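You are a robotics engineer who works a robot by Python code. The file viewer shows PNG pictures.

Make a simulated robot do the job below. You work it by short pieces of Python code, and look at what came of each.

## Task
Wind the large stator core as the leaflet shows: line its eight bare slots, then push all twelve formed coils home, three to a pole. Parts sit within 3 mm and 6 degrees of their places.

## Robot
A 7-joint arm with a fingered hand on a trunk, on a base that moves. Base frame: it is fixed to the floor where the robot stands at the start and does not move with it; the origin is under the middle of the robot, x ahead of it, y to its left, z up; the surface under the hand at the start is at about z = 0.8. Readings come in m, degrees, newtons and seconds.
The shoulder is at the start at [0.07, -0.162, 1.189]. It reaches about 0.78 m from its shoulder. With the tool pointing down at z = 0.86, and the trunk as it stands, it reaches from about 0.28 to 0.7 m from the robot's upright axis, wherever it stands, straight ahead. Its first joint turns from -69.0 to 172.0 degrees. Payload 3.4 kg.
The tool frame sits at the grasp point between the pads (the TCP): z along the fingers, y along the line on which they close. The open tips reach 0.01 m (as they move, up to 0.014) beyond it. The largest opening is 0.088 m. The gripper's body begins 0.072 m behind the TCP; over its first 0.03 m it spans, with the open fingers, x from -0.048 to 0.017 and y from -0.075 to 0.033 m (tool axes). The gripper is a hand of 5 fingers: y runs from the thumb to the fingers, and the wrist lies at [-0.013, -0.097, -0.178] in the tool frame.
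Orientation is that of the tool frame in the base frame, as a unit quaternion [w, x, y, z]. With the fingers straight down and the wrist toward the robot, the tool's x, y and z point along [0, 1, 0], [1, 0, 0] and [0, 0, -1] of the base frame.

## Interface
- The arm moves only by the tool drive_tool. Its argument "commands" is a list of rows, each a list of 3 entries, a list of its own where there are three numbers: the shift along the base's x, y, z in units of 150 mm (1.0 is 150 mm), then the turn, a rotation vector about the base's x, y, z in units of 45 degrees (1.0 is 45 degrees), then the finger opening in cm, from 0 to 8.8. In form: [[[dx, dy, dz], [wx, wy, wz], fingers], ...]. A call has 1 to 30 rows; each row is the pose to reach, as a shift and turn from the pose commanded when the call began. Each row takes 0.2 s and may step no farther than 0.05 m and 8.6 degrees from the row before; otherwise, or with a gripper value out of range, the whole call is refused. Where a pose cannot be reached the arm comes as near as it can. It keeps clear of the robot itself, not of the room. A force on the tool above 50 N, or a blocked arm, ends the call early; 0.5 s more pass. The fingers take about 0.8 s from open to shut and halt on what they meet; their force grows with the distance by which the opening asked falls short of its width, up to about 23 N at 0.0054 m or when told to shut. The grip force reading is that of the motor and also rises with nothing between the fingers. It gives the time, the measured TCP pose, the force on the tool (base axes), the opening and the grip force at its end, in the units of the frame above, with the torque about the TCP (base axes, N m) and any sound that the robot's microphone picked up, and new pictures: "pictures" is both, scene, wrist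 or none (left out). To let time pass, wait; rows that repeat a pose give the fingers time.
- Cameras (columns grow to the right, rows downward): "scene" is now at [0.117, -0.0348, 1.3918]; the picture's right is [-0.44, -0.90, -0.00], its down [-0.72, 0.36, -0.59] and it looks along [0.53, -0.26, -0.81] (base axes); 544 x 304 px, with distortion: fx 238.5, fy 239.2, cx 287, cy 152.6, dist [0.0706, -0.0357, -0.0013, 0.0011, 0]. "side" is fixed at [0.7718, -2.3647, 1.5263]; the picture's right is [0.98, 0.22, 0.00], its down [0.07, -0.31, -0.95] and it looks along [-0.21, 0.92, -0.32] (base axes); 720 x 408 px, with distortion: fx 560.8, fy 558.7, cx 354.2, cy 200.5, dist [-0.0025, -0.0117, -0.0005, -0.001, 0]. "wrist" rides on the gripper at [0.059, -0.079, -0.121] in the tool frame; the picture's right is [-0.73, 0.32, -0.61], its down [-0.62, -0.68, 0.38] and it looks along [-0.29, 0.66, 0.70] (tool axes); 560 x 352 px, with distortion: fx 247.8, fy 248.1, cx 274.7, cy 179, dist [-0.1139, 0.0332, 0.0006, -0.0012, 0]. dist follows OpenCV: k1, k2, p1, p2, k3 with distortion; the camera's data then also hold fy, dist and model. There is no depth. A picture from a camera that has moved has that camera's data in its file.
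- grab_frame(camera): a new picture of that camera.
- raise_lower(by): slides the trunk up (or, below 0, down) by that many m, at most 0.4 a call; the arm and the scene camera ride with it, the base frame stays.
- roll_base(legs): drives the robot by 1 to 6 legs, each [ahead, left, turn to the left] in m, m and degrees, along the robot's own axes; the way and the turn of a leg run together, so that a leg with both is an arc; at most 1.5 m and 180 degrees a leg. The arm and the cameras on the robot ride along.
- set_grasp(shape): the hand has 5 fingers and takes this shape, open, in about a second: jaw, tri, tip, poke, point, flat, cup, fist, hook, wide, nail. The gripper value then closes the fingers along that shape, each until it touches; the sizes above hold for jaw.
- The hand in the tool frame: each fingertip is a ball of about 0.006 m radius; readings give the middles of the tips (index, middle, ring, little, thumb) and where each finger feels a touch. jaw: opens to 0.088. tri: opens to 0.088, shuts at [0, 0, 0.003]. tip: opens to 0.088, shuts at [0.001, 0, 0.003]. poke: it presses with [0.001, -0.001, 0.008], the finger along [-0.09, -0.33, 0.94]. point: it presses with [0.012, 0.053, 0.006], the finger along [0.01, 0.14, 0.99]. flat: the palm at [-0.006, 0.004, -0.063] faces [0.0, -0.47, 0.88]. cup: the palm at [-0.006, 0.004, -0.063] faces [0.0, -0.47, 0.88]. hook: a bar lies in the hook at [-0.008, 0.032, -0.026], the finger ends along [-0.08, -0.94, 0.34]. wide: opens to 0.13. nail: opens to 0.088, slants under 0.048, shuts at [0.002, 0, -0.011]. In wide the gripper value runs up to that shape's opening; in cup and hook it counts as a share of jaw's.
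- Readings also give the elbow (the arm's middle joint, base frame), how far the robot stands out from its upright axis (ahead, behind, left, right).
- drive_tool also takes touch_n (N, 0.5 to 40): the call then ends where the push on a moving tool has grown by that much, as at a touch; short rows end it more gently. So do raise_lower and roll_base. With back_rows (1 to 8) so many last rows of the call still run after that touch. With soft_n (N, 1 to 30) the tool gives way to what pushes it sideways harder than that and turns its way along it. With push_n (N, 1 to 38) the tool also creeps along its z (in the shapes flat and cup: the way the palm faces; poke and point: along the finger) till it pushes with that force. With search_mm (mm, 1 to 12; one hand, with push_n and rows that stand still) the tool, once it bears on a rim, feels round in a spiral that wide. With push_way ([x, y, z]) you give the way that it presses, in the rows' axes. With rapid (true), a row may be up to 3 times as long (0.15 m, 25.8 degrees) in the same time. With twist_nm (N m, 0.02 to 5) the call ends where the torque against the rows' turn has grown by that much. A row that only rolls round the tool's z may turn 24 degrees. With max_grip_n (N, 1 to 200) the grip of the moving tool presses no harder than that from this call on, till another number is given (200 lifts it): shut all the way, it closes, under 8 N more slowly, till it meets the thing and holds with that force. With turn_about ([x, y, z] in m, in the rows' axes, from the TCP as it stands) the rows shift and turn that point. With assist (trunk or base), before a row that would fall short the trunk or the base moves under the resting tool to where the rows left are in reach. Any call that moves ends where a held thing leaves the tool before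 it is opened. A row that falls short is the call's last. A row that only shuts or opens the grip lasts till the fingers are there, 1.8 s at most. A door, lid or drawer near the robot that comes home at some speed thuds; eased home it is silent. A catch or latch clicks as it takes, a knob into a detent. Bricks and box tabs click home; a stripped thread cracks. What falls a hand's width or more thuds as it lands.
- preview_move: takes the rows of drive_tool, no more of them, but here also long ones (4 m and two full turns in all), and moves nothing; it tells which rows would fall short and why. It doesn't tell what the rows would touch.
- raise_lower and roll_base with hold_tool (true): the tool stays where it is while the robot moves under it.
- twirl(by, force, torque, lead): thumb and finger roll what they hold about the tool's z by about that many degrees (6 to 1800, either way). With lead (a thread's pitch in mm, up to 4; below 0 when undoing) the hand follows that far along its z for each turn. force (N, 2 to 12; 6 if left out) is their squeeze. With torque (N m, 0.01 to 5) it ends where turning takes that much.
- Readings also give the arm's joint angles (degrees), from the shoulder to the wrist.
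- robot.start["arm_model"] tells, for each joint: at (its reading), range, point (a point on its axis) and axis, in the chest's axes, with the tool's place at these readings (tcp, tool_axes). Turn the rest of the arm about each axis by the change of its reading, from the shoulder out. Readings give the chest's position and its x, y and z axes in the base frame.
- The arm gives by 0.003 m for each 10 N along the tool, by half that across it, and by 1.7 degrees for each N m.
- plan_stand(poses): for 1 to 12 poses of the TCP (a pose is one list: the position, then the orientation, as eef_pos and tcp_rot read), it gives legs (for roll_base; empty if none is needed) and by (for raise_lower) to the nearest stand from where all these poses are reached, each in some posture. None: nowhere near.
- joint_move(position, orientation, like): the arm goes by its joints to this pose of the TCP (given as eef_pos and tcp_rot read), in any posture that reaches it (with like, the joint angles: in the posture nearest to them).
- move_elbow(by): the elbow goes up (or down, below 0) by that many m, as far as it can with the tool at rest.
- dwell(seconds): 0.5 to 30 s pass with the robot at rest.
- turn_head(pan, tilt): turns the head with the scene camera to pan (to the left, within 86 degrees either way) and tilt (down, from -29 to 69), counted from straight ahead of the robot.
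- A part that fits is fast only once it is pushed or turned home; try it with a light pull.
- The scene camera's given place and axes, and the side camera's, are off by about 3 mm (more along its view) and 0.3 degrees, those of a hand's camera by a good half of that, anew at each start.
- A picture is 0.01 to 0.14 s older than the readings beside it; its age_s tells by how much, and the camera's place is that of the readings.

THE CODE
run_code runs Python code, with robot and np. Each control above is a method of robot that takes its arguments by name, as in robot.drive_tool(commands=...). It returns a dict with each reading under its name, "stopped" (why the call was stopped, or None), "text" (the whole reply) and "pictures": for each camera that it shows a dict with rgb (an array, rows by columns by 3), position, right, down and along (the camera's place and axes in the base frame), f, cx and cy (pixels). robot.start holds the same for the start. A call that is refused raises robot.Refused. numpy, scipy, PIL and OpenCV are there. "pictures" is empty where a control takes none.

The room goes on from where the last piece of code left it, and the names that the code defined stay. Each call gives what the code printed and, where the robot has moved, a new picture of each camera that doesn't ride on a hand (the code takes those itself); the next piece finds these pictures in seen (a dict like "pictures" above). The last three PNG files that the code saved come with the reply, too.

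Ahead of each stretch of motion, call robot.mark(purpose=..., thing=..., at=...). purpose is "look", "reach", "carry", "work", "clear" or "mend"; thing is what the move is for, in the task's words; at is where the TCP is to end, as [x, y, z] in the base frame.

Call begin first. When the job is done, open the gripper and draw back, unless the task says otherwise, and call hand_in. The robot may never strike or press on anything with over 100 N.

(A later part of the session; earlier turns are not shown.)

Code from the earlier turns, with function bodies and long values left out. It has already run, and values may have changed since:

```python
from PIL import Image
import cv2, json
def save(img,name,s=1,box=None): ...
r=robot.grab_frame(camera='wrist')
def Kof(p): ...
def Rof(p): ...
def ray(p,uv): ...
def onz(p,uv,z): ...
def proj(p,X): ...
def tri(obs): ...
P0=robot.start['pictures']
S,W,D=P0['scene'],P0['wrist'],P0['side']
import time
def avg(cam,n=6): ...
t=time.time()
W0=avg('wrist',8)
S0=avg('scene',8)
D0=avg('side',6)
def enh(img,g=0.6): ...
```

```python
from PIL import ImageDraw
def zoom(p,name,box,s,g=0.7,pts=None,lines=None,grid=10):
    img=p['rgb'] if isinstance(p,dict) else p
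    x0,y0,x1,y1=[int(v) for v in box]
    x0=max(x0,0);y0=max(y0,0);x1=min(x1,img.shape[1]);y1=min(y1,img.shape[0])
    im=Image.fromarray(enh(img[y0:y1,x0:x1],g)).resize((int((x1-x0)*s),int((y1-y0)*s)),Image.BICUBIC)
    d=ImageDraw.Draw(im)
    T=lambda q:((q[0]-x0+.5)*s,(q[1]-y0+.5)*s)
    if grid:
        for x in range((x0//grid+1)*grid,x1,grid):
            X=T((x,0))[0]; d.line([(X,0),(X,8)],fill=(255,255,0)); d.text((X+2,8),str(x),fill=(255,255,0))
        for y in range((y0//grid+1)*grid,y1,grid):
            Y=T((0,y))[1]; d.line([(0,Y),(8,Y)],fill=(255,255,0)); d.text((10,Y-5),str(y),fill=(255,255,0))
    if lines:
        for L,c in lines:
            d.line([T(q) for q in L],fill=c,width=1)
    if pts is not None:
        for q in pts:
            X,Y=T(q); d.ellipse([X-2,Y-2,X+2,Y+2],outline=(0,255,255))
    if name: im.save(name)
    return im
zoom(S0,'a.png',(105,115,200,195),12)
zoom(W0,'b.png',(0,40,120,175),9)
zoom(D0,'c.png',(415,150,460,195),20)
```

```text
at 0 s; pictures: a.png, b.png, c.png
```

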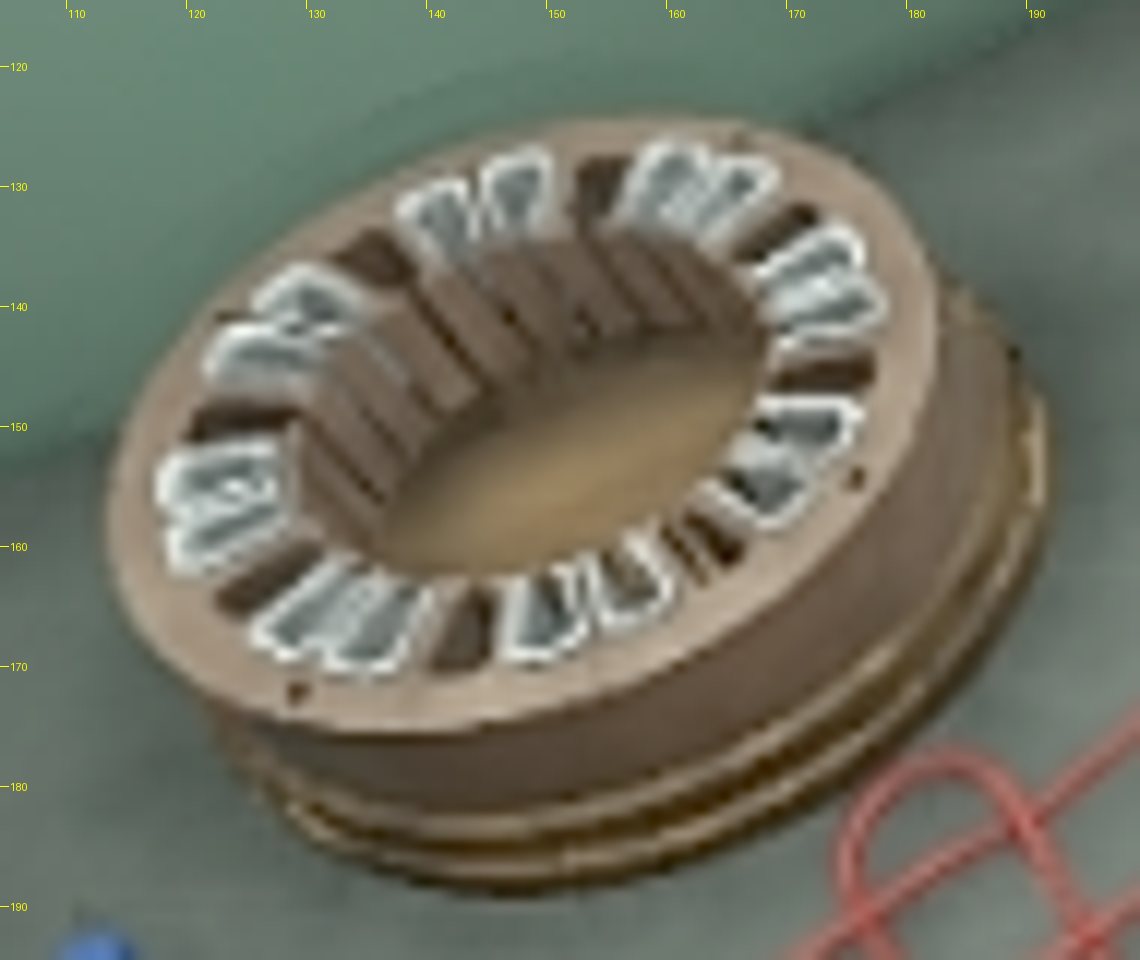

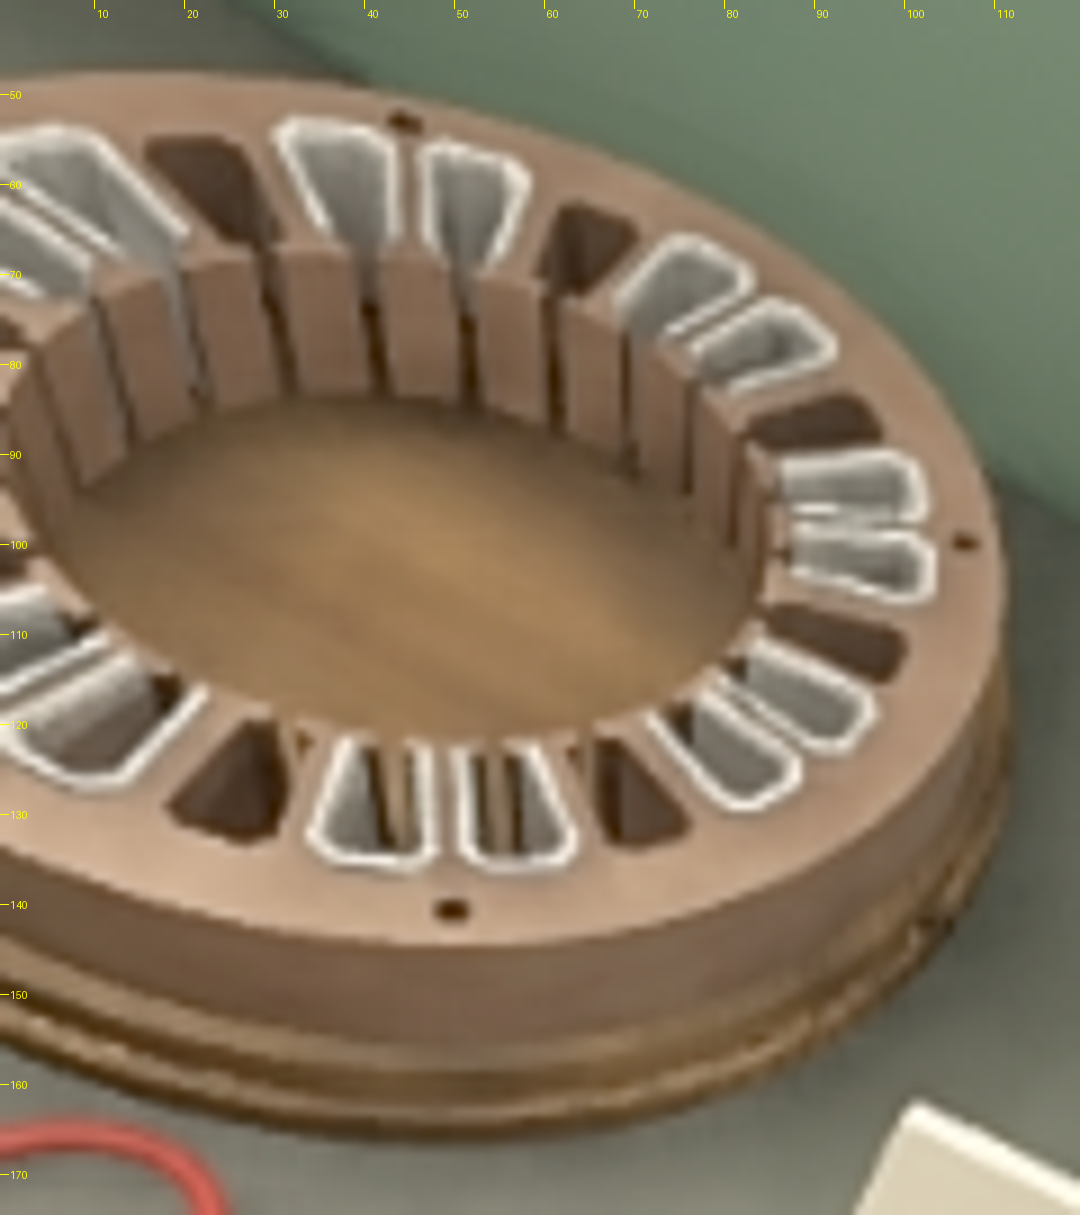

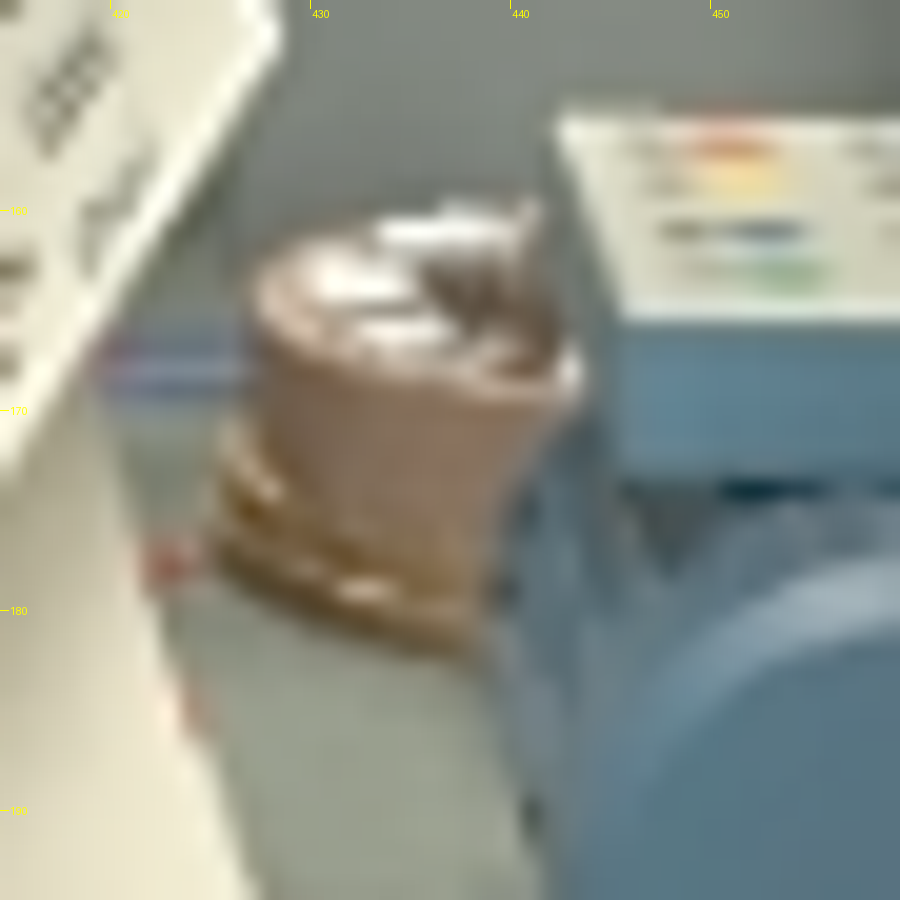

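```python
def uz(box,s,X,Y): return (box[0]+X/s-.5, box[1]+Y/s-.5)
bs=(105,115); bw=(0,40)
sd=dict(A=uz(bs,12,226,318),B=uz(bs,12,740,141),C=uz(bs,12,856,478),Dd=uz(bs,12,297,692))
wd=dict(A=uz(bw,9,404,123),B=uz(bw,9,965,543),C=uz(bw,9,451,910))
X={}
for k in wd:
    X[k],e=tri([(S0,sd[k]),(W0,wd[k])]); print(k,X[k],e)
for z in (0.85,0.86,0.87):
    a=np.array([onz(S0,sd[k],z) for k in sd]); b=np.array([onz(W0,wd[k],z) for k in wd])
    print(z,a.mean(0),np.linalg.norm(a-a.mean(0),axis=1),(b[0]+b[2])/2,np.linalg.norm(b-(b[0]+b[2])/2,axis=1))
def rect(p,c,half,res,z=None,yaw=0,g=0.7):
    # top view: image up = direction yaw (deg), image left = +90
    n=int(2*half/res); i=(np.arange(n)+.5)*res-half
    a=np.radians(yaw); ex=np.array([np.cos(a),np.sin(a),0]); ey=np.array([-np.sin(a),np.cos(a),0])
    U,V=np.meshgrid(i,i)
    Q=np.array(c)[None,None]-V[...,None]*ex-U[...,None]*ey
    uv=proj(p,Q.reshape(-1,3)).reshape(n,n,2).astype(np.float32)
    return enh(cv2.remap(p['rgb'],uv[...,0],uv[...,1],cv2.INTER_CUBIC),g)
b=np.array([onz(W0,wd[k],0.86) for k in wd]); c=(b[0]+b[2])/2
print(np.degrees(np.arctan2(*(b-c)[:,[1,0]].T)))
Image.fromarray(rect(W0,c,0.11,0.0002)).save('a.png')
```

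```text
A [0.7043 0.1906 0.8644] [array([-1.7, -0.8]), array([0.6, 2.9])]
B [0.7101 0.0759 0.8637] [array([-1.4, -0.5]), array([0.6, 2.3])]
C [0.5948 0.0716 0.863 ] [array([-1.7, -0.4]), array([1.2, 2.8])]
0.85 [0.6593 0.1317 0.85  ] [0.0828 0.0839 0.0831 0.0838] [0.6596 0.1437 0.85  ] [0.0849 0.0851 0.0849]
0.86 [0.6493 0.1286 0.86  ] [0.0813 0.0823 0.0815 0.0823] [0.6545 0.1379 0.86  ] [0.0829 0.0831 0.0829]
0.87 [0.6393 0.1256 0.87  ] [0.0797 0.0808 0.08   0.0807] [0.6494 0.1321 0.87  ] [0.0809 0.0811 0.0809]
[  47.1786  -42.739  -132.8214]
at 0 s; pictures: a.png
```

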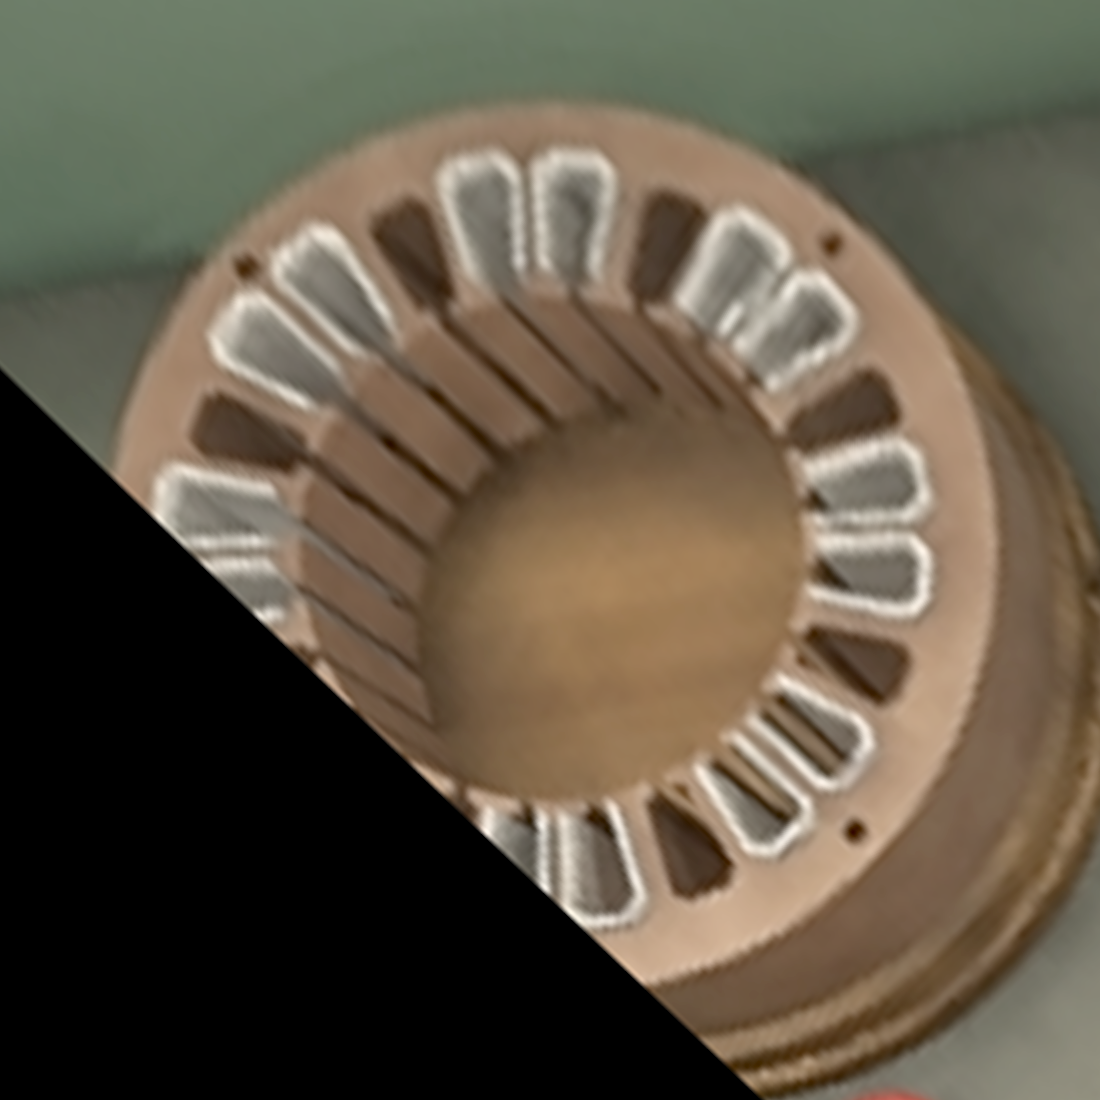

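```python
zoom(D0,'a.png',(180,10,620,408),3.5,grid=20)
zoom(S0,'b.png',(0,0,544,304),3,grid=20)
zoom(W0,'c.png',(0,0,560,352),3,grid=20)
```

```text
at 0 s; pictures: a.png, b.png, c.png
```

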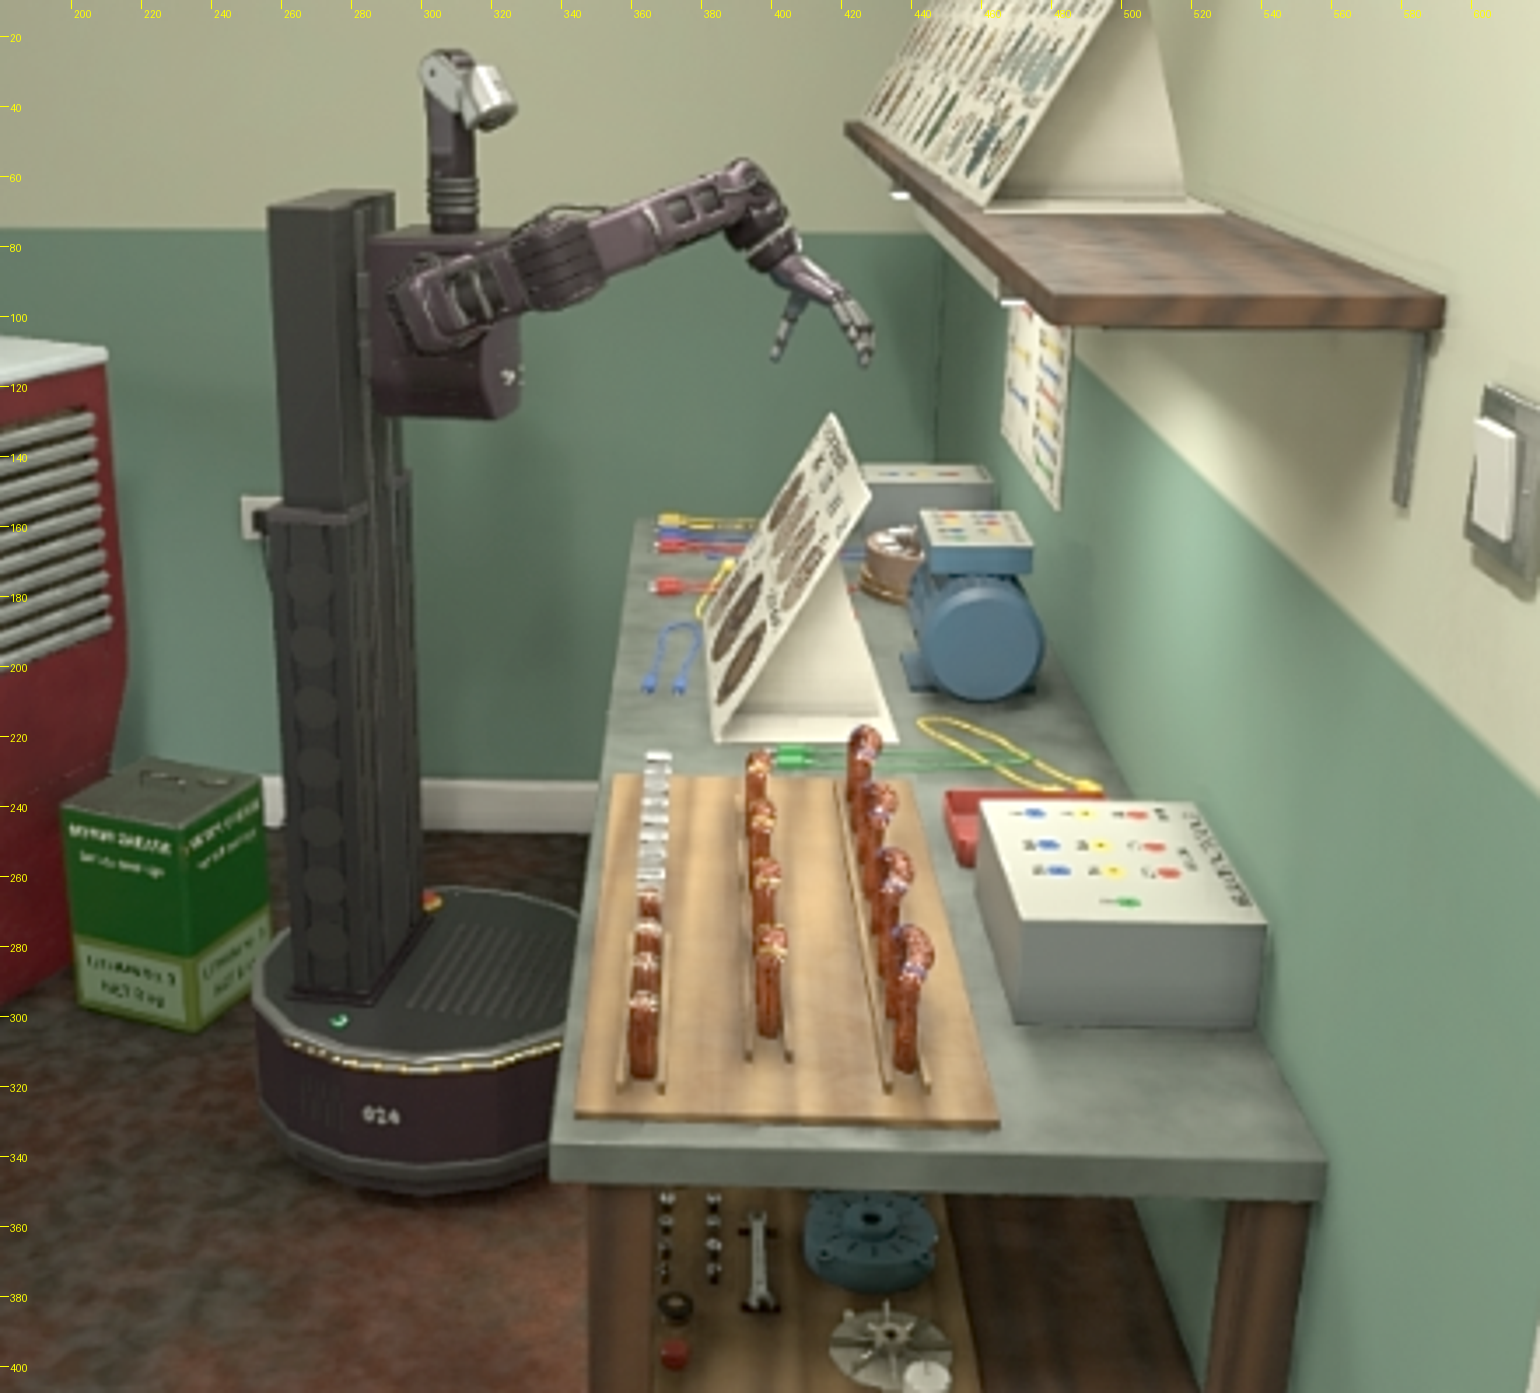

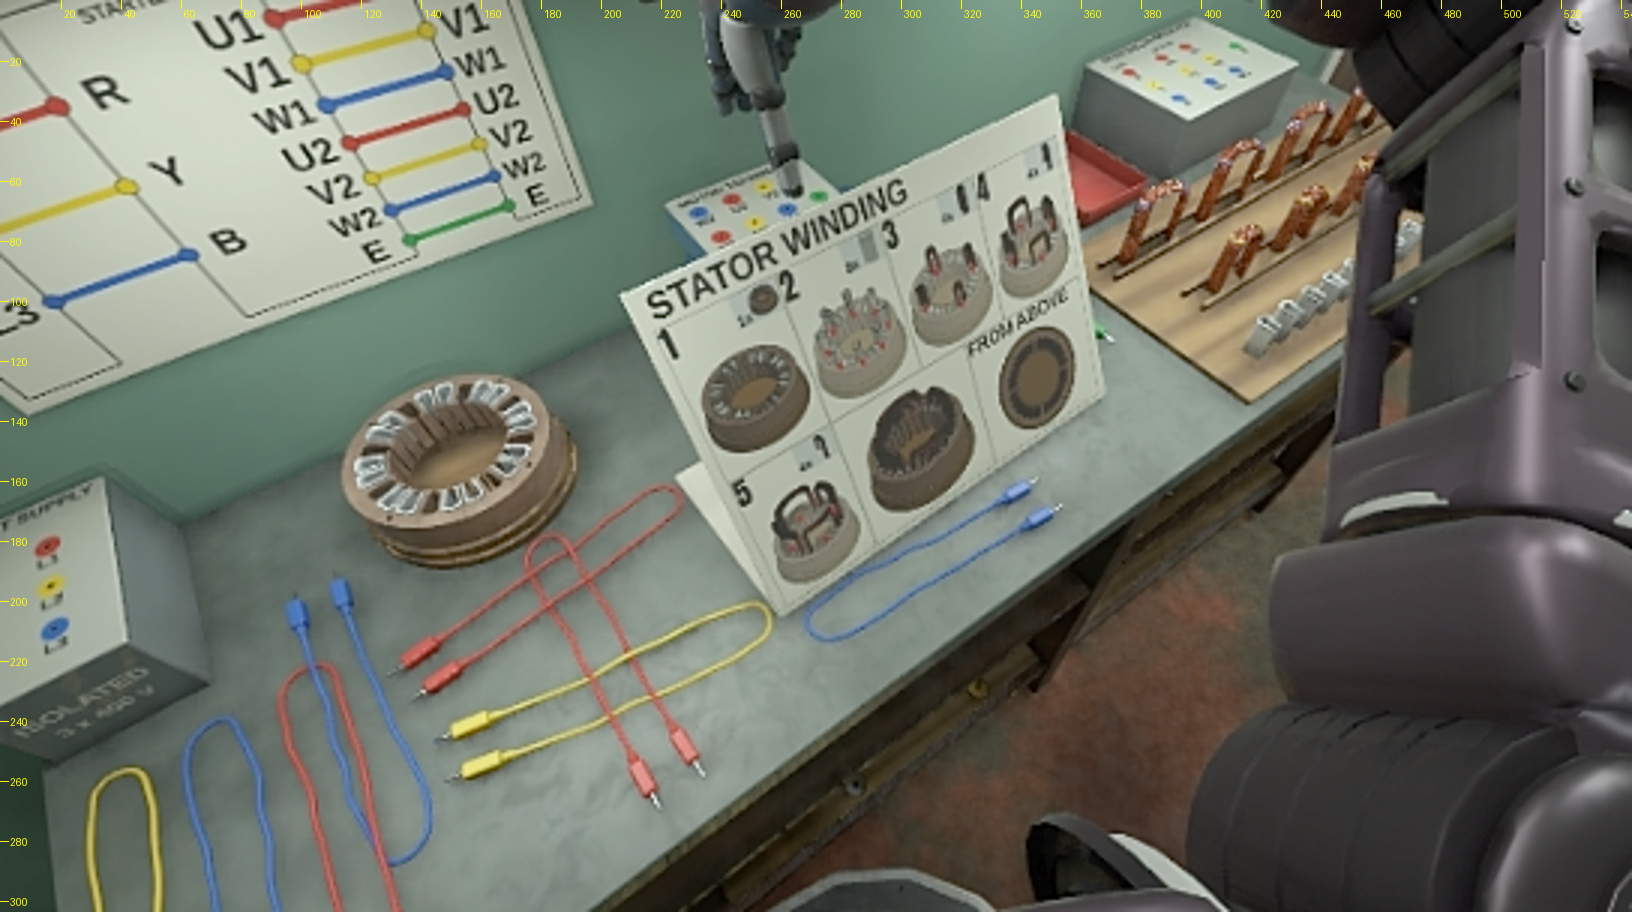

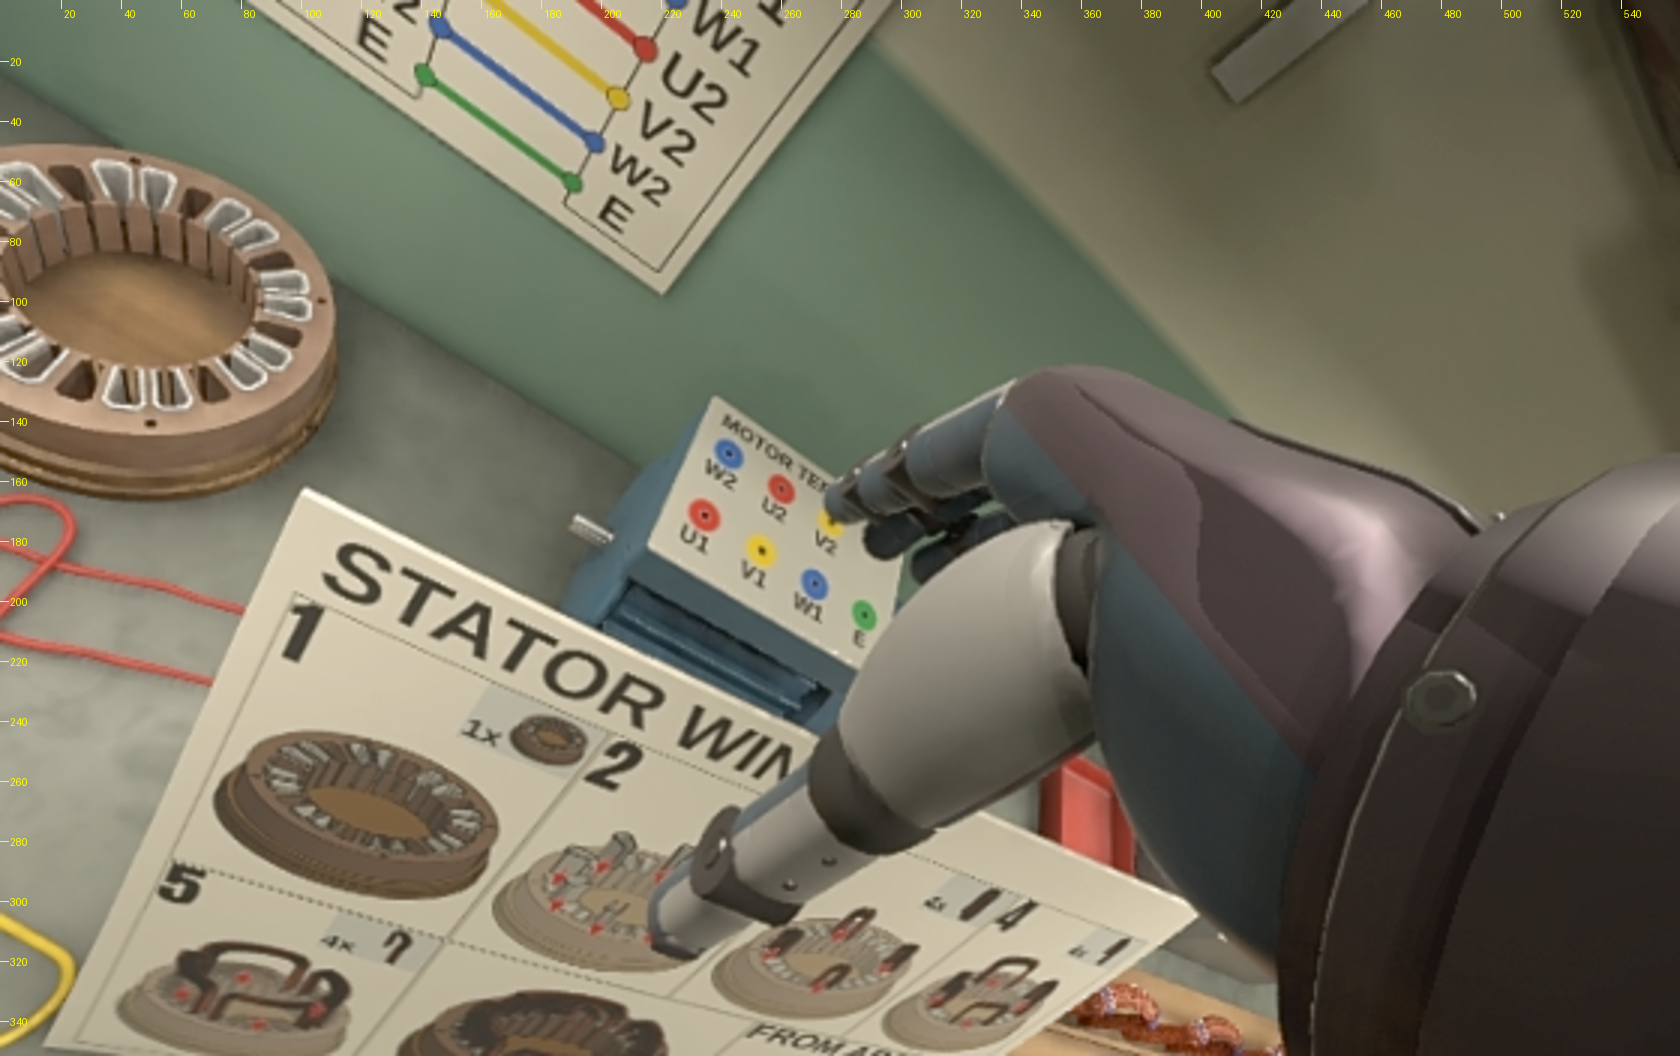

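```python
bd=(180,10); z0=(0,0)
s3=lambda X,Y:uz(z0,3,X,Y); d3=lambda X,Y:uz(bd,3.5,X,Y)
print('board FL',tri([(S0,s3(1249,402)),(D0,d3(613,775))]))
print('leaf BL',tri([(S0,s3(783,616)),(W0,s3(44,1045))]))
print('leaf BR',tri([(S0,s3(1107,395)),(D0,d3(716,740))]))
print('leaf TL',tri([(S0,s3(621,293)),(W0,s3(304,489)),(D0,d3(832,413))]))
print('leaf TR',tri([(S0,s3(1057,94)),(W0,s3(1199,912)),(D0,d3(871,494))]))
print('chart corner',tri([(S0,s3(594,205)),(W0,s3(664,295)),(D0,d3(1060,510))]))
print('motor box BL',tri([(S0,s3(665,200)),(W0,s3(714,396)),(D0,d3(1018,511))]))
print('starter FL',tri([(S0,s3(1188,120)),(D0,d3(980,800))]))
print('starter FR',tri([(S0,s3(1299,64)),(D0,d3(1022,920))]))
print('liner1 top',tri([(S0,s3(1268,322)),(D0,d3(657,757))]))
print('large1 top',tri([(S0,s3(1165,183)),(D0,d3(866,728))]))
print('mid1 top',tri([(S0,s3(1247,227)),(D0,d3(760,753))]))
e=np.array([onz(S0,s3(590,910),.8),onz(S0,s3(1340,385),.8),onz(D0,d3(551,1145),.8),onz(D0,d3(636,520),.8)])
print('front edge',e)
bk=np.array([onz(S0,s3(190,522),.8),onz(S0,s3(630,325),.8),onz(W0,s3(120,143),.8),onz(W0,s3(640,465),.8),onz(D0,d3(1325,1160),.8),onz(D0,d3(1060,665),.8)])
print('back edge',bk)
for n,q in dict(tin1=(195,1032),tin2=(78,1005),tin3=(272,945),cooler=(70,965),skirt1=(430,830),skirt2=(590,835),base=(420,1192)).items(): print(n,onz(D0,d3(*q),0))
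for n,q in dict(c1=(120,328),c2=(60,285),table=(57,335),cool3=(215,255)).items(): print(n,onz(D0,q,0))
```

```text
board FL (array([ 0.3862, -0.6177,  0.8095]), [array([0.3, 0.3]), array([ 0.3, -0.1])])
leaf BL (array([ 0.3823, -0.0817,  0.8054]), [array([-1.7,  0.4]), array([2.9, 2.4])])
leaf BR (array([ 0.4647, -0.4954,  0.8065]), [array([-0.4, -0.5]), array([-0.5,  0.2])])
leaf TL (array([ 0.5283, -0.0512,  1.0663]), [array([-1.8, -0.3]), array([1.1, 6.1]), array([ 0.4, -0.2])])
leaf TR (array([ 0.6113, -0.4621,  1.0661]), [array([-1. , -0.4]), array([1.1, 1.4]), array([-0.1,  0.5])])
chart corner (array([ 0.7986, -0.0687,  0.9636]), [array([-1.5, -1.3]), array([0.1, 1.8]), array([-0.3,  0.4])])
motor box BL (array([ 0.7516, -0.1292,  0.9761]), [array([-1.4,  0.1]), array([1.6, 1.6]), array([-0.1,  0.1])])
starter FL (array([ 0.7432, -0.8032,  0.8902]), [array([0. , 0.1]), array([ 0.1, -0. ])])
starter FR (array([ 0.7836, -1.0284,  0.8901]), [array([0.1, 0.1]), array([ 0.2, -0.1])])
liner1 top (array([ 0.4409, -0.6701,  0.8533]), [array([0.4, 0.4]), array([ 0.5, -0.1])])
large1 top (array([ 0.6359, -0.6755,  0.9009]), [array([0.3, 0.4]), array([ 0.5, -0.3])])
mid1 top (array([ 0.5454, -0.7206,  0.8856]), [array([0.4, 0.4]), array([ 0.5, -0.2])])
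front edge [[ 0.2434  0.114   0.8   ]
 [ 0.3677 -0.7292  0.8   ]
 [ 0.4842 -1.2573  0.8   ]
 [ 0.1927  0.4086  0.8   ]]
back edge [[ 0.7177  0.3731  0.8   ]
 [ 0.8015 -0.0648  0.8   ]
 [ 0.7533  0.2559  0.8   ]
 [ 0.8203 -0.1268  0.8   ]
 [ 0.9896 -1.1645  0.8   ]
 [ 0.8119 -0.1476  0.8   ]]
tin1 [-0.4552  0.1538  0.    ]
tin2 [-0.6747  0.1947  0.    ]
tin3 [-0.4509  0.4626  0.    ]
cooler [-0.7528  0.3196  0.    ]
skirt1 [-0.3369  0.9944  0.    ]
skirt2 [-0.0271  1.0383  0.    ]
base [ 0.0228 -0.1883  0.    ]
c1 [-0.9247 -0.1994  0.    ]
c2 [-1.552  0.143  0.   ]
table [-1.1904 -0.3262  0.    ]
cool3 [-0.8561  0.7371  0.    ]
at 0 s; pictures: none, as the robot has not moved
```

```python
HB=np.radians(10.0)
eu=np.array([np.cos(HB),np.sin(HB),0]); ev=np.array([-np.sin(HB),np.cos(HB),0]); ez=np.array([0,0,1.])
RB=np.c_[eu,ev,ez]
def B(u,v,z): return RB@np.array([u,v,z],float)
def toB(X): return np.array(X)@RB
def onplane(p,uv,n,d):
    r=ray(p,uv)[0]; o=np.array(p['position']); return o+r*(d-o@n)/(r@n)
a=onplane(D0,d3(1443,296),eu,0.776); print('shelf back top',toB(a))
print('shelf back bot',toB(onplane(D0,d3(1443,327),eu,0.776)))
print('shelf front',toB(onz(D0,d3(1057,296),a[2])),toB(onz(D0,d3(846,121),a[2])))
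print('tube',toB(onz(D0,d3(1012,301),a[2]-0.04)),toB(onz(D0,d3(900,195),a[2]-0.04)))
print('supply',toB(onz(S0,s3(210,686),.8)),toB(onz(S0,s3(50,762),.8)),toB(tri([(S0,s3(105,478)),(D0,d3(993,481))])[0]))
print('starter',toB([0.7432,-0.8032,0.89]),toB([0.7836,-1.0284,0.89]))
print('leg',toB(onplane(D0,d3(590,1200),ev,-1.29)),toB(onplane(D0,d3(655,1200),ev,-1.29)))
print('bench corner',toB(onz(D0,d3(551,1145),.8)))
for q in [(645,1077),(768,1037),(905,1072)]: print('last feet',toB(onz(D0,d3(*q),.808)))
for X_ in ([0.4409,-0.6701,0.8533],[0.6359,-0.6755,0.9009],[0.5454,-0.7206,0.8856]): print(toB(X_))
AM=robot.start['arm_model']
Q0=np.array(AM['at']); LIM=np.array(AM['range']); PT=np.array(AM['point']); AX=np.array(AM['axis']); AX/=np.linalg.norm(AX,axis=1,keepdims=True)
TCP0=np.array(AM['tcp']); TA=np.array(AM['tool_axes']).T
U_,_,V_=np.linalg.svd(TA); TA=U_@V_
def rod(a,t):
    K=np.array([[0,-a[2],a[1]],[a[2],0,-a[0]],[-a[1],a[0],0]]); return np.eye(3)+np.sin(t)*K+(1-np.cos(t))*K@K
def fk(q):
    R=np.eye(3); t=np.zeros(3); pts=[];axs=[]
    for i in range(7):
        pts.append(R@PT[i]+t); axs.append(R@AX[i])
        Ri=rod(AX[i],np.radians(q[i]-Q0[i])); t=R@(PT[i]-Ri@PT[i])+t; R=R@Ri
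    return R@TCP0+t,R@TA,np.array(pts),np.array(axs)
p,R,pts,axs=fk(Q0)
print((pts-p)@R, axs@R)
print(np.linalg.norm(np.diff(pts,axis=0),axis=1))
print(robot.preview_move(commands=[[[0,0,-0.3],[0,0,0],8.8]]))
```

```text
shelf back top [ 0.776  -1.3099  1.3686]
shelf back bot [ 0.776  -1.3163  1.3518]
shelf front [ 0.5542 -1.3211  1.3686] [0.5578 0.481  1.3686]
tube [ 0.5701 -1.0584  1.3286] [ 0.5689 -0.2395  1.3286]
supply [0.5878 0.2536 0.8   ] [0.595  0.3659 0.8   ] [0.7637 0.2491 0.8906]
starter [ 0.5924 -0.9201  0.89  ] [ 0.5931 -1.1488  0.89  ]
leg [ 0.2827 -1.29    0.7359] [ 0.328  -1.29    0.7372]
bench corner [ 0.2585 -1.3223  0.8   ]
last feet [ 0.3193 -1.2448  0.808 ]
last feet [ 0.4078 -1.1842  0.808 ]
last feet [ 0.5033 -1.23    0.808 ]
[ 0.3178 -0.7365  0.8533]
[ 0.5089 -0.7757  0.9009]
[ 0.412  -0.8044  0.8856]
[[ 0.0606 -0.4542 -0.0387]
 [-0.006  -0.4542 -0.0386]
 [-0.0761 -0.3983 -0.0621]
 [-0.221  -0.2475 -0.1242]
 [-0.1644 -0.1839 -0.1476]
 [-0.0126 -0.0968 -0.1778]
 [-0.0126 -0.0637 -0.1339]] [[-1.      0.0011  0.0006]
 [ 0.001   0.3874  0.9219]
 [-0.7562  0.6036 -0.2528]
 [ 0.0222 -0.3625 -0.9317]
 [ 0.8546  0.4904 -0.1705]
 [-0.5007  0.6913 -0.521 ]
 [-0.      0.6018  0.7986]]
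[0.0666 0.0927 0.2181 0.0883 0.1776 0.055 ]
{'stopped': None, 'text': 'every row is in reach\nfingertips at the last pose, as now bent (base frame): [[0.573, -0.152, 1.103], [0.574, -0.166, 1.102], [0.574, -0.18, 1.105], [0.572, -0.193, 1.121], [0.474, -0.157, 1.104]]', 'every row is in reach': '', 'fingertips at the last pose, as now bent (base frame)': [[0.573, -0.152, 1.103], [0.574, -0.166, 1.102], [0.574, -0.18, 1.105], [0.572, -0.193, 1.121], [0.474, -0.157, 1.104]], 'pictures': {}}
at 0 s; pictures: scene, side
```

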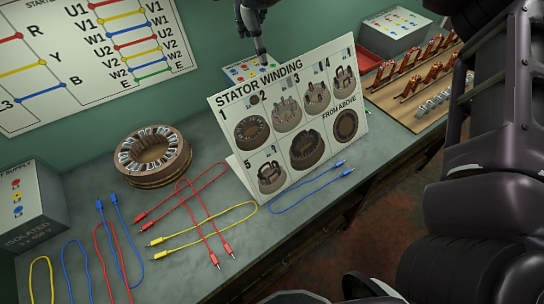

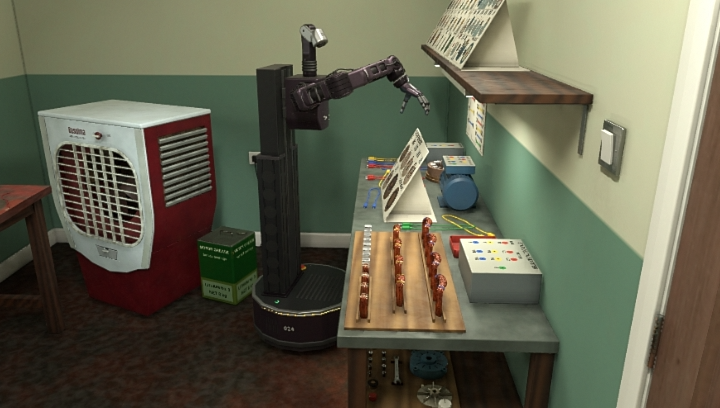

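```python
SH=PT[1].copy(); WR=PT[5].copy()
def rodv(a,t):
    t=np.atleast_1d(t); K=np.array([[0,-a[2],a[1]],[a[2],0,-a[0]],[-a[1],a[0],0]])
    return np.eye(3)+np.sin(t)[:,None,None]*K+(1-np.cos(t))[:,None,None]*(K@K)
def sub1(a,p,q):
    pp=p-(p@a)[...,None]*a; qq=q-(q@a)[...,None]*a
    return np.arctan2(np.cross(pp,qq)@a,np.sum(pp*qq,-1))
def euler3(a1,a2,a3,Rm):
    # Rm (N,3,3)=R(a1)R(a2)R(a3); two branches
    q=Rm@a3; c12=a1@a2; cr=np.cross(a1,a2)
    al=(c12*(a2@a3)-q@a1)/(c12**2-1); be=(c12*(q@a1)-a2@a3)/(c12**2-1)
    g2=(1-al**2-be**2-2*al*be*c12)/(cr@cr); out=[]
    for s in (1,-1):
        c=al[:,None]*a1+be[:,None]*a2+(s*np.sqrt(np.maximum(g2,0)))[:,None]*cr
        t2=sub1(a2,np.broadcast_to(a3,c.shape),c); t1=sub1(a1,c,q)
        R3=np.transpose(rodv(a1,t1)@rodv(a2,t2),(0,2,1))@Rm
        w=np.cross(a3,a2); w/=np.linalg.norm(w)
        t3=sub1(a3,np.broadcast_to(w,c.shape),R3@w)
        out.append(np.c_[t1,t2,t3])
    return out
_q4=np.linspace(LIM[3,0]+8,LIM[3,1],600)
_w4=rodv(AX[3],np.radians(_q4-Q0[3]))@(WR-PT[3])+PT[3]
_d4=np.linalg.norm(_w4-SH,axis=1); _i=np.argmax(_d4); print('max reach',_d4[_i],_q4[_i],_d4[-1])
WT=TA.T@(WR-TCP0)
SW=np.radians(np.arange(0,360,3.))
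def ik_all(p,R):
    # chest frame; returns q (N,7), elbow (N,3), wrist
    w=p+R@WT; d=np.linalg.norm(w-SH)
    if d>_d4[_i] or d<_d4[-1]: return np.zeros((0,7)),np.zeros((0,3)),w
    q4=np.interp(d,_d4[_i:][::-1],_q4[_i:][::-1]); R4=rod(AX[3],np.radians(q4-Q0[3]))
    w0=R4@(WR-PT[3])+PT[3]-SH; a=w0/np.linalg.norm(w0); b=(w-SH)/d
    ax=np.cross(a,b); Ra=rod(ax/np.linalg.norm(ax),np.arctan2(np.linalg.norm(ax),a@b))
    Rs=rodv(b,SW)@Ra; el=Rs@(PT[3]-SH)+SH
    Rw=np.transpose(Rs@R4,(0,2,1))@R@TA.T
    qs=[];es=[]
    for s in euler3(AX[0],AX[1],AX[2],Rs):
        for t in euler3(AX[4],AX[5],AX[6],Rw):
            q=np.c_[np.degrees(s)+Q0[:3],np.full(len(s),q4),np.degrees(t)+Q0[4:]]
            q=(q+180)%360-180
            ok=np.all((q>=LIM[:,0]-.5)&(q<=LIM[:,1]+.5),1); qs.append(q[ok]); es.append(el[ok])
    return np.vstack(qs),np.vstack(es),w
def Rz(a): return rod(ez,np.radians(a))
RD=np.array([[0,1,0],[1,0,0],[0,0,-1.]]).T
def Rtool(psi,roll=0,pitch=0): # bench-frame orientation
    return Rz(psi)@RD@rod(np.array([0,1.,0]),np.radians(roll))@rod(np.array([1.,0,0]),np.radians(pitch))
def clear_pts(P):
    # distance of bench-frame points to leaflet, wall, shelf, motor
    def box(lo,hi): return np.linalg.norm(np.maximum(np.maximum(np.array(lo)-P,P-np.array(hi)),0),axis=-1)
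    a=np.array([0.365,0.8]);b=np.array([0.52,1.066]); uzp=P[...,[0,2]]
    t=np.clip(((uzp-a)@(b-a))/((b-a)@(b-a)),0,1); d2=np.linalg.norm(uzp-(a+t[...,None]*(b-a)),axis=-1)
    dv=np.maximum(np.maximum(-0.57-P[...,1],P[...,1]+0.14),0)
    return np.min([np.hypot(d2,dv),0.776-P[...,0],box((0.555,-1.33,1.32),(0.8,0.49,1.37)),box((0.6,-0.5,0.8),(0.78,-0.25,0.98)),box((0.585,0.25,0.8),(0.78,0.37,0.89)),box((0.26,-1.33,0.7),(0.78,0.4,0.8))],axis=0)
def solve(pB,RBt,st):
    # st=(u,v,heading,chest z) in bench frame
    Rc=Rz(st[2]); o=np.array([st[0],st[1],st[3]])
    q,el,w=ik_all(Rc.T@(np.array(pB)-o),Rc.T@RBt)
    if len(q)==0: return q,np.zeros(0),np.zeros(0),el
    el=el@Rc.T+o; w=Rc@w+o; s=Rc@SH+o; t=np.linspace(0,1,7)[None,:,None]
    P=np.concatenate([s+(el[:,None]-s)*t,el[:,None]+(w-el[:,None])*t],1)
    cl=clear_pts(P).min(1)-0.05
    m=np.minimum(q-LIM[:,0],LIM[:,1]-q); m[:,3]=np.minimum(m[:,3],q[:,3]-20)
    return q,m.min(1),cl,el
q,el,w=ik_all(TCP0,TA); i=np.argmin(np.abs(q-Q0).sum(1)); print(q[i])
CB=toB([0.650,0.131,0.865]); print(CB)
def slotB(th,r=0.064,z=0.875): return np.array([CB[0]+r*np.cos(np.radians(th)),CB[1]+r*np.sin(np.radians(th)),z])
def best(pB,R,st):
    q,m,cl,el=solve(pB,R,st)
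    ok=cl>0.02
    return (m[ok].max() if ok.any() else -9)
for hd in (0,20,40,60,80):
  for zc in (1.1,1.19,1.3):
    # shoulder at v = +0.0
    s=Rz(hd)@SH; st=(-0.02,-0.03-s[1],hd,zc)
    print(hd,zc,np.round(st[1],2),[int(best(slotB(th),Rtool(th),st)) for th in (-165.3,-142.8,-120.3,-75.3,-52.8,-30.3,14.7,37.2,59.7,104.7,127.2,149.7)],'|',[int(best(slotB(th),Rtool(th+180),st)) for th in (104.7,127.2,149.7,-165.3,-142.8,-120.3)])
```

```text
max reach 0.5729114444820055 11.565943238731219 0.234866953348299
[112.78  49.17 -92.03 107.89  77.07 -80.85  59.96]
[0.6629 0.0161 0.865 ]
0 1.1 0.13 [-9, -9, -9, -9, -9, -9, -9, -9, -9, -9, -9, -9] | [-9, 9, 17, 36, -9, -9]
0 1.19 0.13 [-9, -9, -9, -9, -9, -9, -9, -9, -9, -9, -9, -9] | [-9, 12, 20, 41, -9, -9]
0 1.3 0.13 [-9, -9, -9, -9, -9, -9, -9, -9, -9, -9, -9, -9] | [-9, -9, 27, 39, -9, -9]
20 1.1 0.1 [-9, -9, -9, 19, 17, 22, 32, 26, 16, -9, -9, -9] | [7, 6, 11, 31, -9, -9]
20 1.19 0.1 [-9, -9, -9, 10, 20, 25, 22, 13, -9, -9, -9, -9] | [11, 10, 15, 38, -9, -9]
20 1.3 0.1 [-9, -9, -9, -9, -9, -9, -9, -9, -9, -9, -9, -9] | [-9, 16, 21, 48, -9, -9]
40 1.1 0.05 [-9, -9, 0, 28, 28, 28, 31, 24, 16, 9, -9, -9] | [17, 12, 16, 34, -9, -9]
40 1.19 0.05 [-9, -9, 2, 30, 29, 29, 42, 37, 30, 10, -9, -9] | [19, 13, 12, 36, -9, -9]
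40 1.3 0.05 [-9, -9, -9, 5, 16, 21, 18, 9, -9, -9, -9, -9] | [1, 16, 19, 48, -9, -9]
60 1.1 -0.01 [-9, -9, 5, 33, 40, 42, 44, 43, 38, 17, 2, -9] | [25, 25, 25, 30, -9, -9]
60 1.19 -0.01 [-9, -9, 8, 32, 39, 40, 47, 45, 38, 18, 3, -9] | [27, 25, 24, 36, -9, -9]
60 1.3 -0.01 [-9, -9, -9, 21, 28, 31, 29, 23, 13, -9, -9, -9] | [19, 27, 24, 49, -9, -9]
80 1.1 -0.07 [-9, -9, 4, 35, 40, 43, 38, 37, 38, 16, 0, -9] | [26, 40, 37, 31, -9, -9]
80 1.19 -0.07 [-9, -9, 7, 30, 36, 43, 46, 44, 38, 18, 2, -9] | [26, 37, 38, 31, -9, -9]
80 1.3 -0.07 [-9, -9, -9, 18, 26, 29, 27, 21, 10, -9, -9, -9] | [16, 35, 35, 27, -9, -9]
at 0 s; pictures: none, as the robot has not moved
```

```python
def bestq(pB,R,st,sign=-1):
    q,m,cl,el=solve(pB,R,st)
    ok=(cl>0.015)&(np.sign(q[:,5])==sign) if len(q) else np.zeros(0,bool)
    if not ok.any(): return -9,None
    i=np.argmax(np.where(ok,m,-99)); return int(m[i]),np.round(q[i]).astype(int)
s=Rz(55)@SH; stc=(-0.02,-0.0-s[1],55,1.19); print(stc)
for th,off in ((14.7,0),(59.7,0),(-30.3,0),(-75.3,0),(14.7,-90),(59.7,-90),(104.7,-90),(149.7,-90),(-165.3,90),(-120.3,90),(-75.3,90),(-30.3,90),(37.2,0),(-52.8,0),(127.2,-180),(-142.8,180)):
    print(th,off,bestq(slotB(th),Rtool(th+off),stc),bestq(slotB(th),Rtool(th+off),stc,1))
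print()
for u,z in ((0.318,0.85),(0.51,0.9)):
  for hd in (-30,0,30,55):
    for zc in (1.19,1.3,1.4):
      for dv in (0.0,0.2):
        s=Rz(hd)@SH; st=(-0.03,-0.9+dv-s[1],hd,zc)
        print(u,hd,zc,dv,[(bestq((u,-0.9,z),Rtool(ps),st)[0],bestq((u,-0.9,z),Rtool(ps),st,1)[0]) for ps in (-90,0,90,180)])
```

```text
(-0.02, np.float64(0.03493939298125763), 55, 1.19)
14.7 0 (48, array([ 68,  84, -96,  69,  71, -32,  43])) (35, array([  82,   83, -112,   69, -107,   30, -136]))
59.7 0 (38, array([ 45,  80, -66,  59, 122, -39, -46])) (38, array([ 69,  81, -98,  59, -46,  35, 130]))
-30.3 0 (41, array([ 78,  19, 106,  71, -75, -39, -11])) (23, array([  88,   81, -118,   71, -123,   57,  -84]))
-75.3 0 (34, array([  82,   21,  112,   65, -127,  -47,   63])) (34, array([  82,   21,  112,   65,   53,   47, -117]))
14.7 -90 (6, array([  69,   29,   80,   26, -101,  -75,   83])) (6, array([ 69,  29,  80,  26,  79,  75, -97]))
59.7 -90 (32, array([ 86,   9, 114,  75, -93, -29,   1])) (16, array([  92,   71, -124,   75, -122,   64,  -73]))
104.7 -90 (36, array([ 29,  88, -55,  94,  47, -44,  71])) (30, array([  29,   88,  -55,   94, -133,   44, -109]))
149.7 -90 (43, array([ 37,  97, -74,  90, 121, -19, -33])) (45, array([ -5, 102, -42,  90, -28,  13, 123]))
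-165.3 90 (28, array([  89,    5,  118,   90, -125,  -36,   59])) (28, array([  89,    5,  118,   90,   55,   36, -121]))
-120.3 90 (34, array([-29, 111, -26,  99,  53, -46, 130])) (34, array([ -29,  111,  -26,   99, -127,   46,  -50]))
-75.3 90 (41, array([-17, 106, -40,  83,  52,  -8,  82])) (36, array([ -17,  106,  -40,   83, -128,    8,  -98]))
-30.3 90 (12, array([  85,   53,  135,   38,  -82,  -69, -106])) (18, array([  81,   78, -128,   38,   -8,   47,  100]))
37.2 0 (44, array([ 63,  83, -90,  65, 103, -28,  -5])) (23, array([ 90,  31, 123,  65, 118,  58,  83]))
-52.8 0 (40, array([  78,   18,  106,   69, -100,  -41,   27])) (27, array([  89,   23,  120,   69,   57,   29, -145]))
127.2 -180 (24, array([  92,    1,  122,   89, -122,  -26,   42])) (24, array([  92,    1,  122,   89,   58,   26, -138]))
-142.8 180 (-9, None) (-9, None)

0.318 -30 1.19 0.0 [(-9, 6), (18, 7), (35, 35), (4, 4)]
0.318 -30 1.19 0.2 [(6, 6), (35, 30), (16, 17), (-9, -9)]
0.318 -30 1.3 0.0 [(0, 3), (24, -9), (37, 37), (3, 3)]
0.318 -30 1.3 0.2 [(9, 9), (51, 22), (14, 15), (-9, -9)]
0.318 -30 1.4 0.0 [(5, 5), (36, -9), (29, 29), (-9, -9)]
0.318 -30 1.4 0.2 [(16, 16), (47, 22), (-9, -9), (-9, -9)]
0.318 0 1.19 0.0 [(3, 3), (2, -9), (26, 26), (11, 11)]
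0.318 0 1.19 0.2 [(5, 4), (20, 20), (21, 21), (16, 16)]
0.318 0 1.3 0.0 [(2, 2), (16, -9), (43, 43), (14, 14)]
0.318 0 1.3 0.2 [(6, 6), (38, 17), (26, 30), (15, 15)]
0.318 0 1.4 0.0 [(2, 7), (37, -9), (49, 51), (16, 16)]
0.318 0 1.4 0.2 [(15, 15), (61, 25), (17, 17), (10, 10)]
0.318 30 1.19 0.0 [(-9, -9), (-9, -9), (12, 12), (11, 11)]
0.318 30 1.19 0.2 [(9, 9), (12, 12), (25, 35), (21, 29)]
0.318 30 1.3 0.0 [(4, 4), (13, 0), (30, 30), (23, 23)]
0.318 30 1.3 0.2 [(16, 11), (26, 28), (13, 41), (15, 18)]
0.318 30 1.4 0.0 [(10, 10), (32, 8), (53, 53), (27, 27)]
0.318 30 1.4 0.2 [(16, 20), (29, 32), (28, 36), (12, 27)]
0.318 55 1.19 0.0 [(2, 2), (-9, -9), (7, 7), (19, 19)]
0.318 55 1.19 0.2 [(4, 4), (9, 7), (13, 22), (23, 32)]
0.318 55 1.3 0.0 [(7, 7), (11, 5), (17, 17), (33, 33)]
0.318 55 1.3 0.2 [(19, 19), (11, 8), (12, 22), (7, 44)]
0.318 55 1.4 0.0 [(16, 16), (23, 12), (31, 49), (36, 40)]
0.318 55 1.4 0.2 [(24, 23), (17, 20), (16, 29), (9, 42)]
0.51 -30 1.19 0.0 [(-9, -9), (30, 30), (-9, -9), (-9, -9)]
0.51 -30 1.19 0.2 [(6, 6), (40, 7), (-9, -9), (-9, -9)]
0.51 -30 1.3 0.0 [(-9, -9), (26, 26), (-9, -9), (-9, -9)]
0.51 -30 1.3 0.2 [(-9, -9), (19, 14), (-9, -9), (-9, -9)]
0.51 -30 1.4 0.0 [(-9, -9), (11, 11), (-9, -9), (-9, -9)]
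0.51 -30 1.4 0.2 [(-9, -9), (-9, -9), (-9, -9), (-9, -9)]
0.51 0 1.19 0.0 [(3, 3), (27, 27), (23, 26), (-9, -9)]
0.51 0 1.19 0.2 [(8, 10), (42, 29), (-9, -9), (-9, -9)]
0.51 0 1.3 0.0 [(6, 6), (33, 13), (25, 28), (-9, -9)]
0.51 0 1.3 0.2 [(13, 13), (54, 36), (-9, -9), (-9, -9)]
0.51 0 1.4 0.0 [(5, 5), (43, 3), (-9, -9), (-9, -9)]
0.51 0 1.4 0.2 [(3, 3), (32, 32), (-9, -9), (-9, -9)]
0.51 30 1.19 0.0 [(5, 7), (20, 18), (32, 32), (-9, -9)]
0.51 30 1.19 0.2 [(27, 27), (37, 37), (11, 14), (-9, -9)]
0.51 30 1.3 0.0 [(9, 9), (27, 3), (36, 42), (0, 0)]
0.51 30 1.3 0.2 [(27, 27), (50, 23), (10, 12), (-9, -9)]
0.51 30 1.4 0.0 [(13, 13), (35, -9), (34, 34), (-9, -9)]
0.51 30 1.4 0.2 [(30, 30), (53, 23), (-9, -9), (-9, -9)]
0.51 55 1.19 0.0 [(22, 22), (13, 13), (35, 37), (6, 10)]
0.51 55 1.19 0.2 [(37, 28), (28, 28), (14, 19), (1, 3)]
0.51 55 1.3 0.0 [(22, 22), (27, -9), (24, 52), (6, 6)]
0.51 55 1.3 0.2 [(32, 31), (24, 26), (9, 9), (1, 1)]
0.51 55 1.4 0.0 [(23, 23), (31, -9), (39, 46), (1, 3)]
0.51 55 1.4 0.2 [(32, 32), (36, 24), (-9, -9), (-9, -9)]
at 0 s; pictures: none, as the robot has not moved
```

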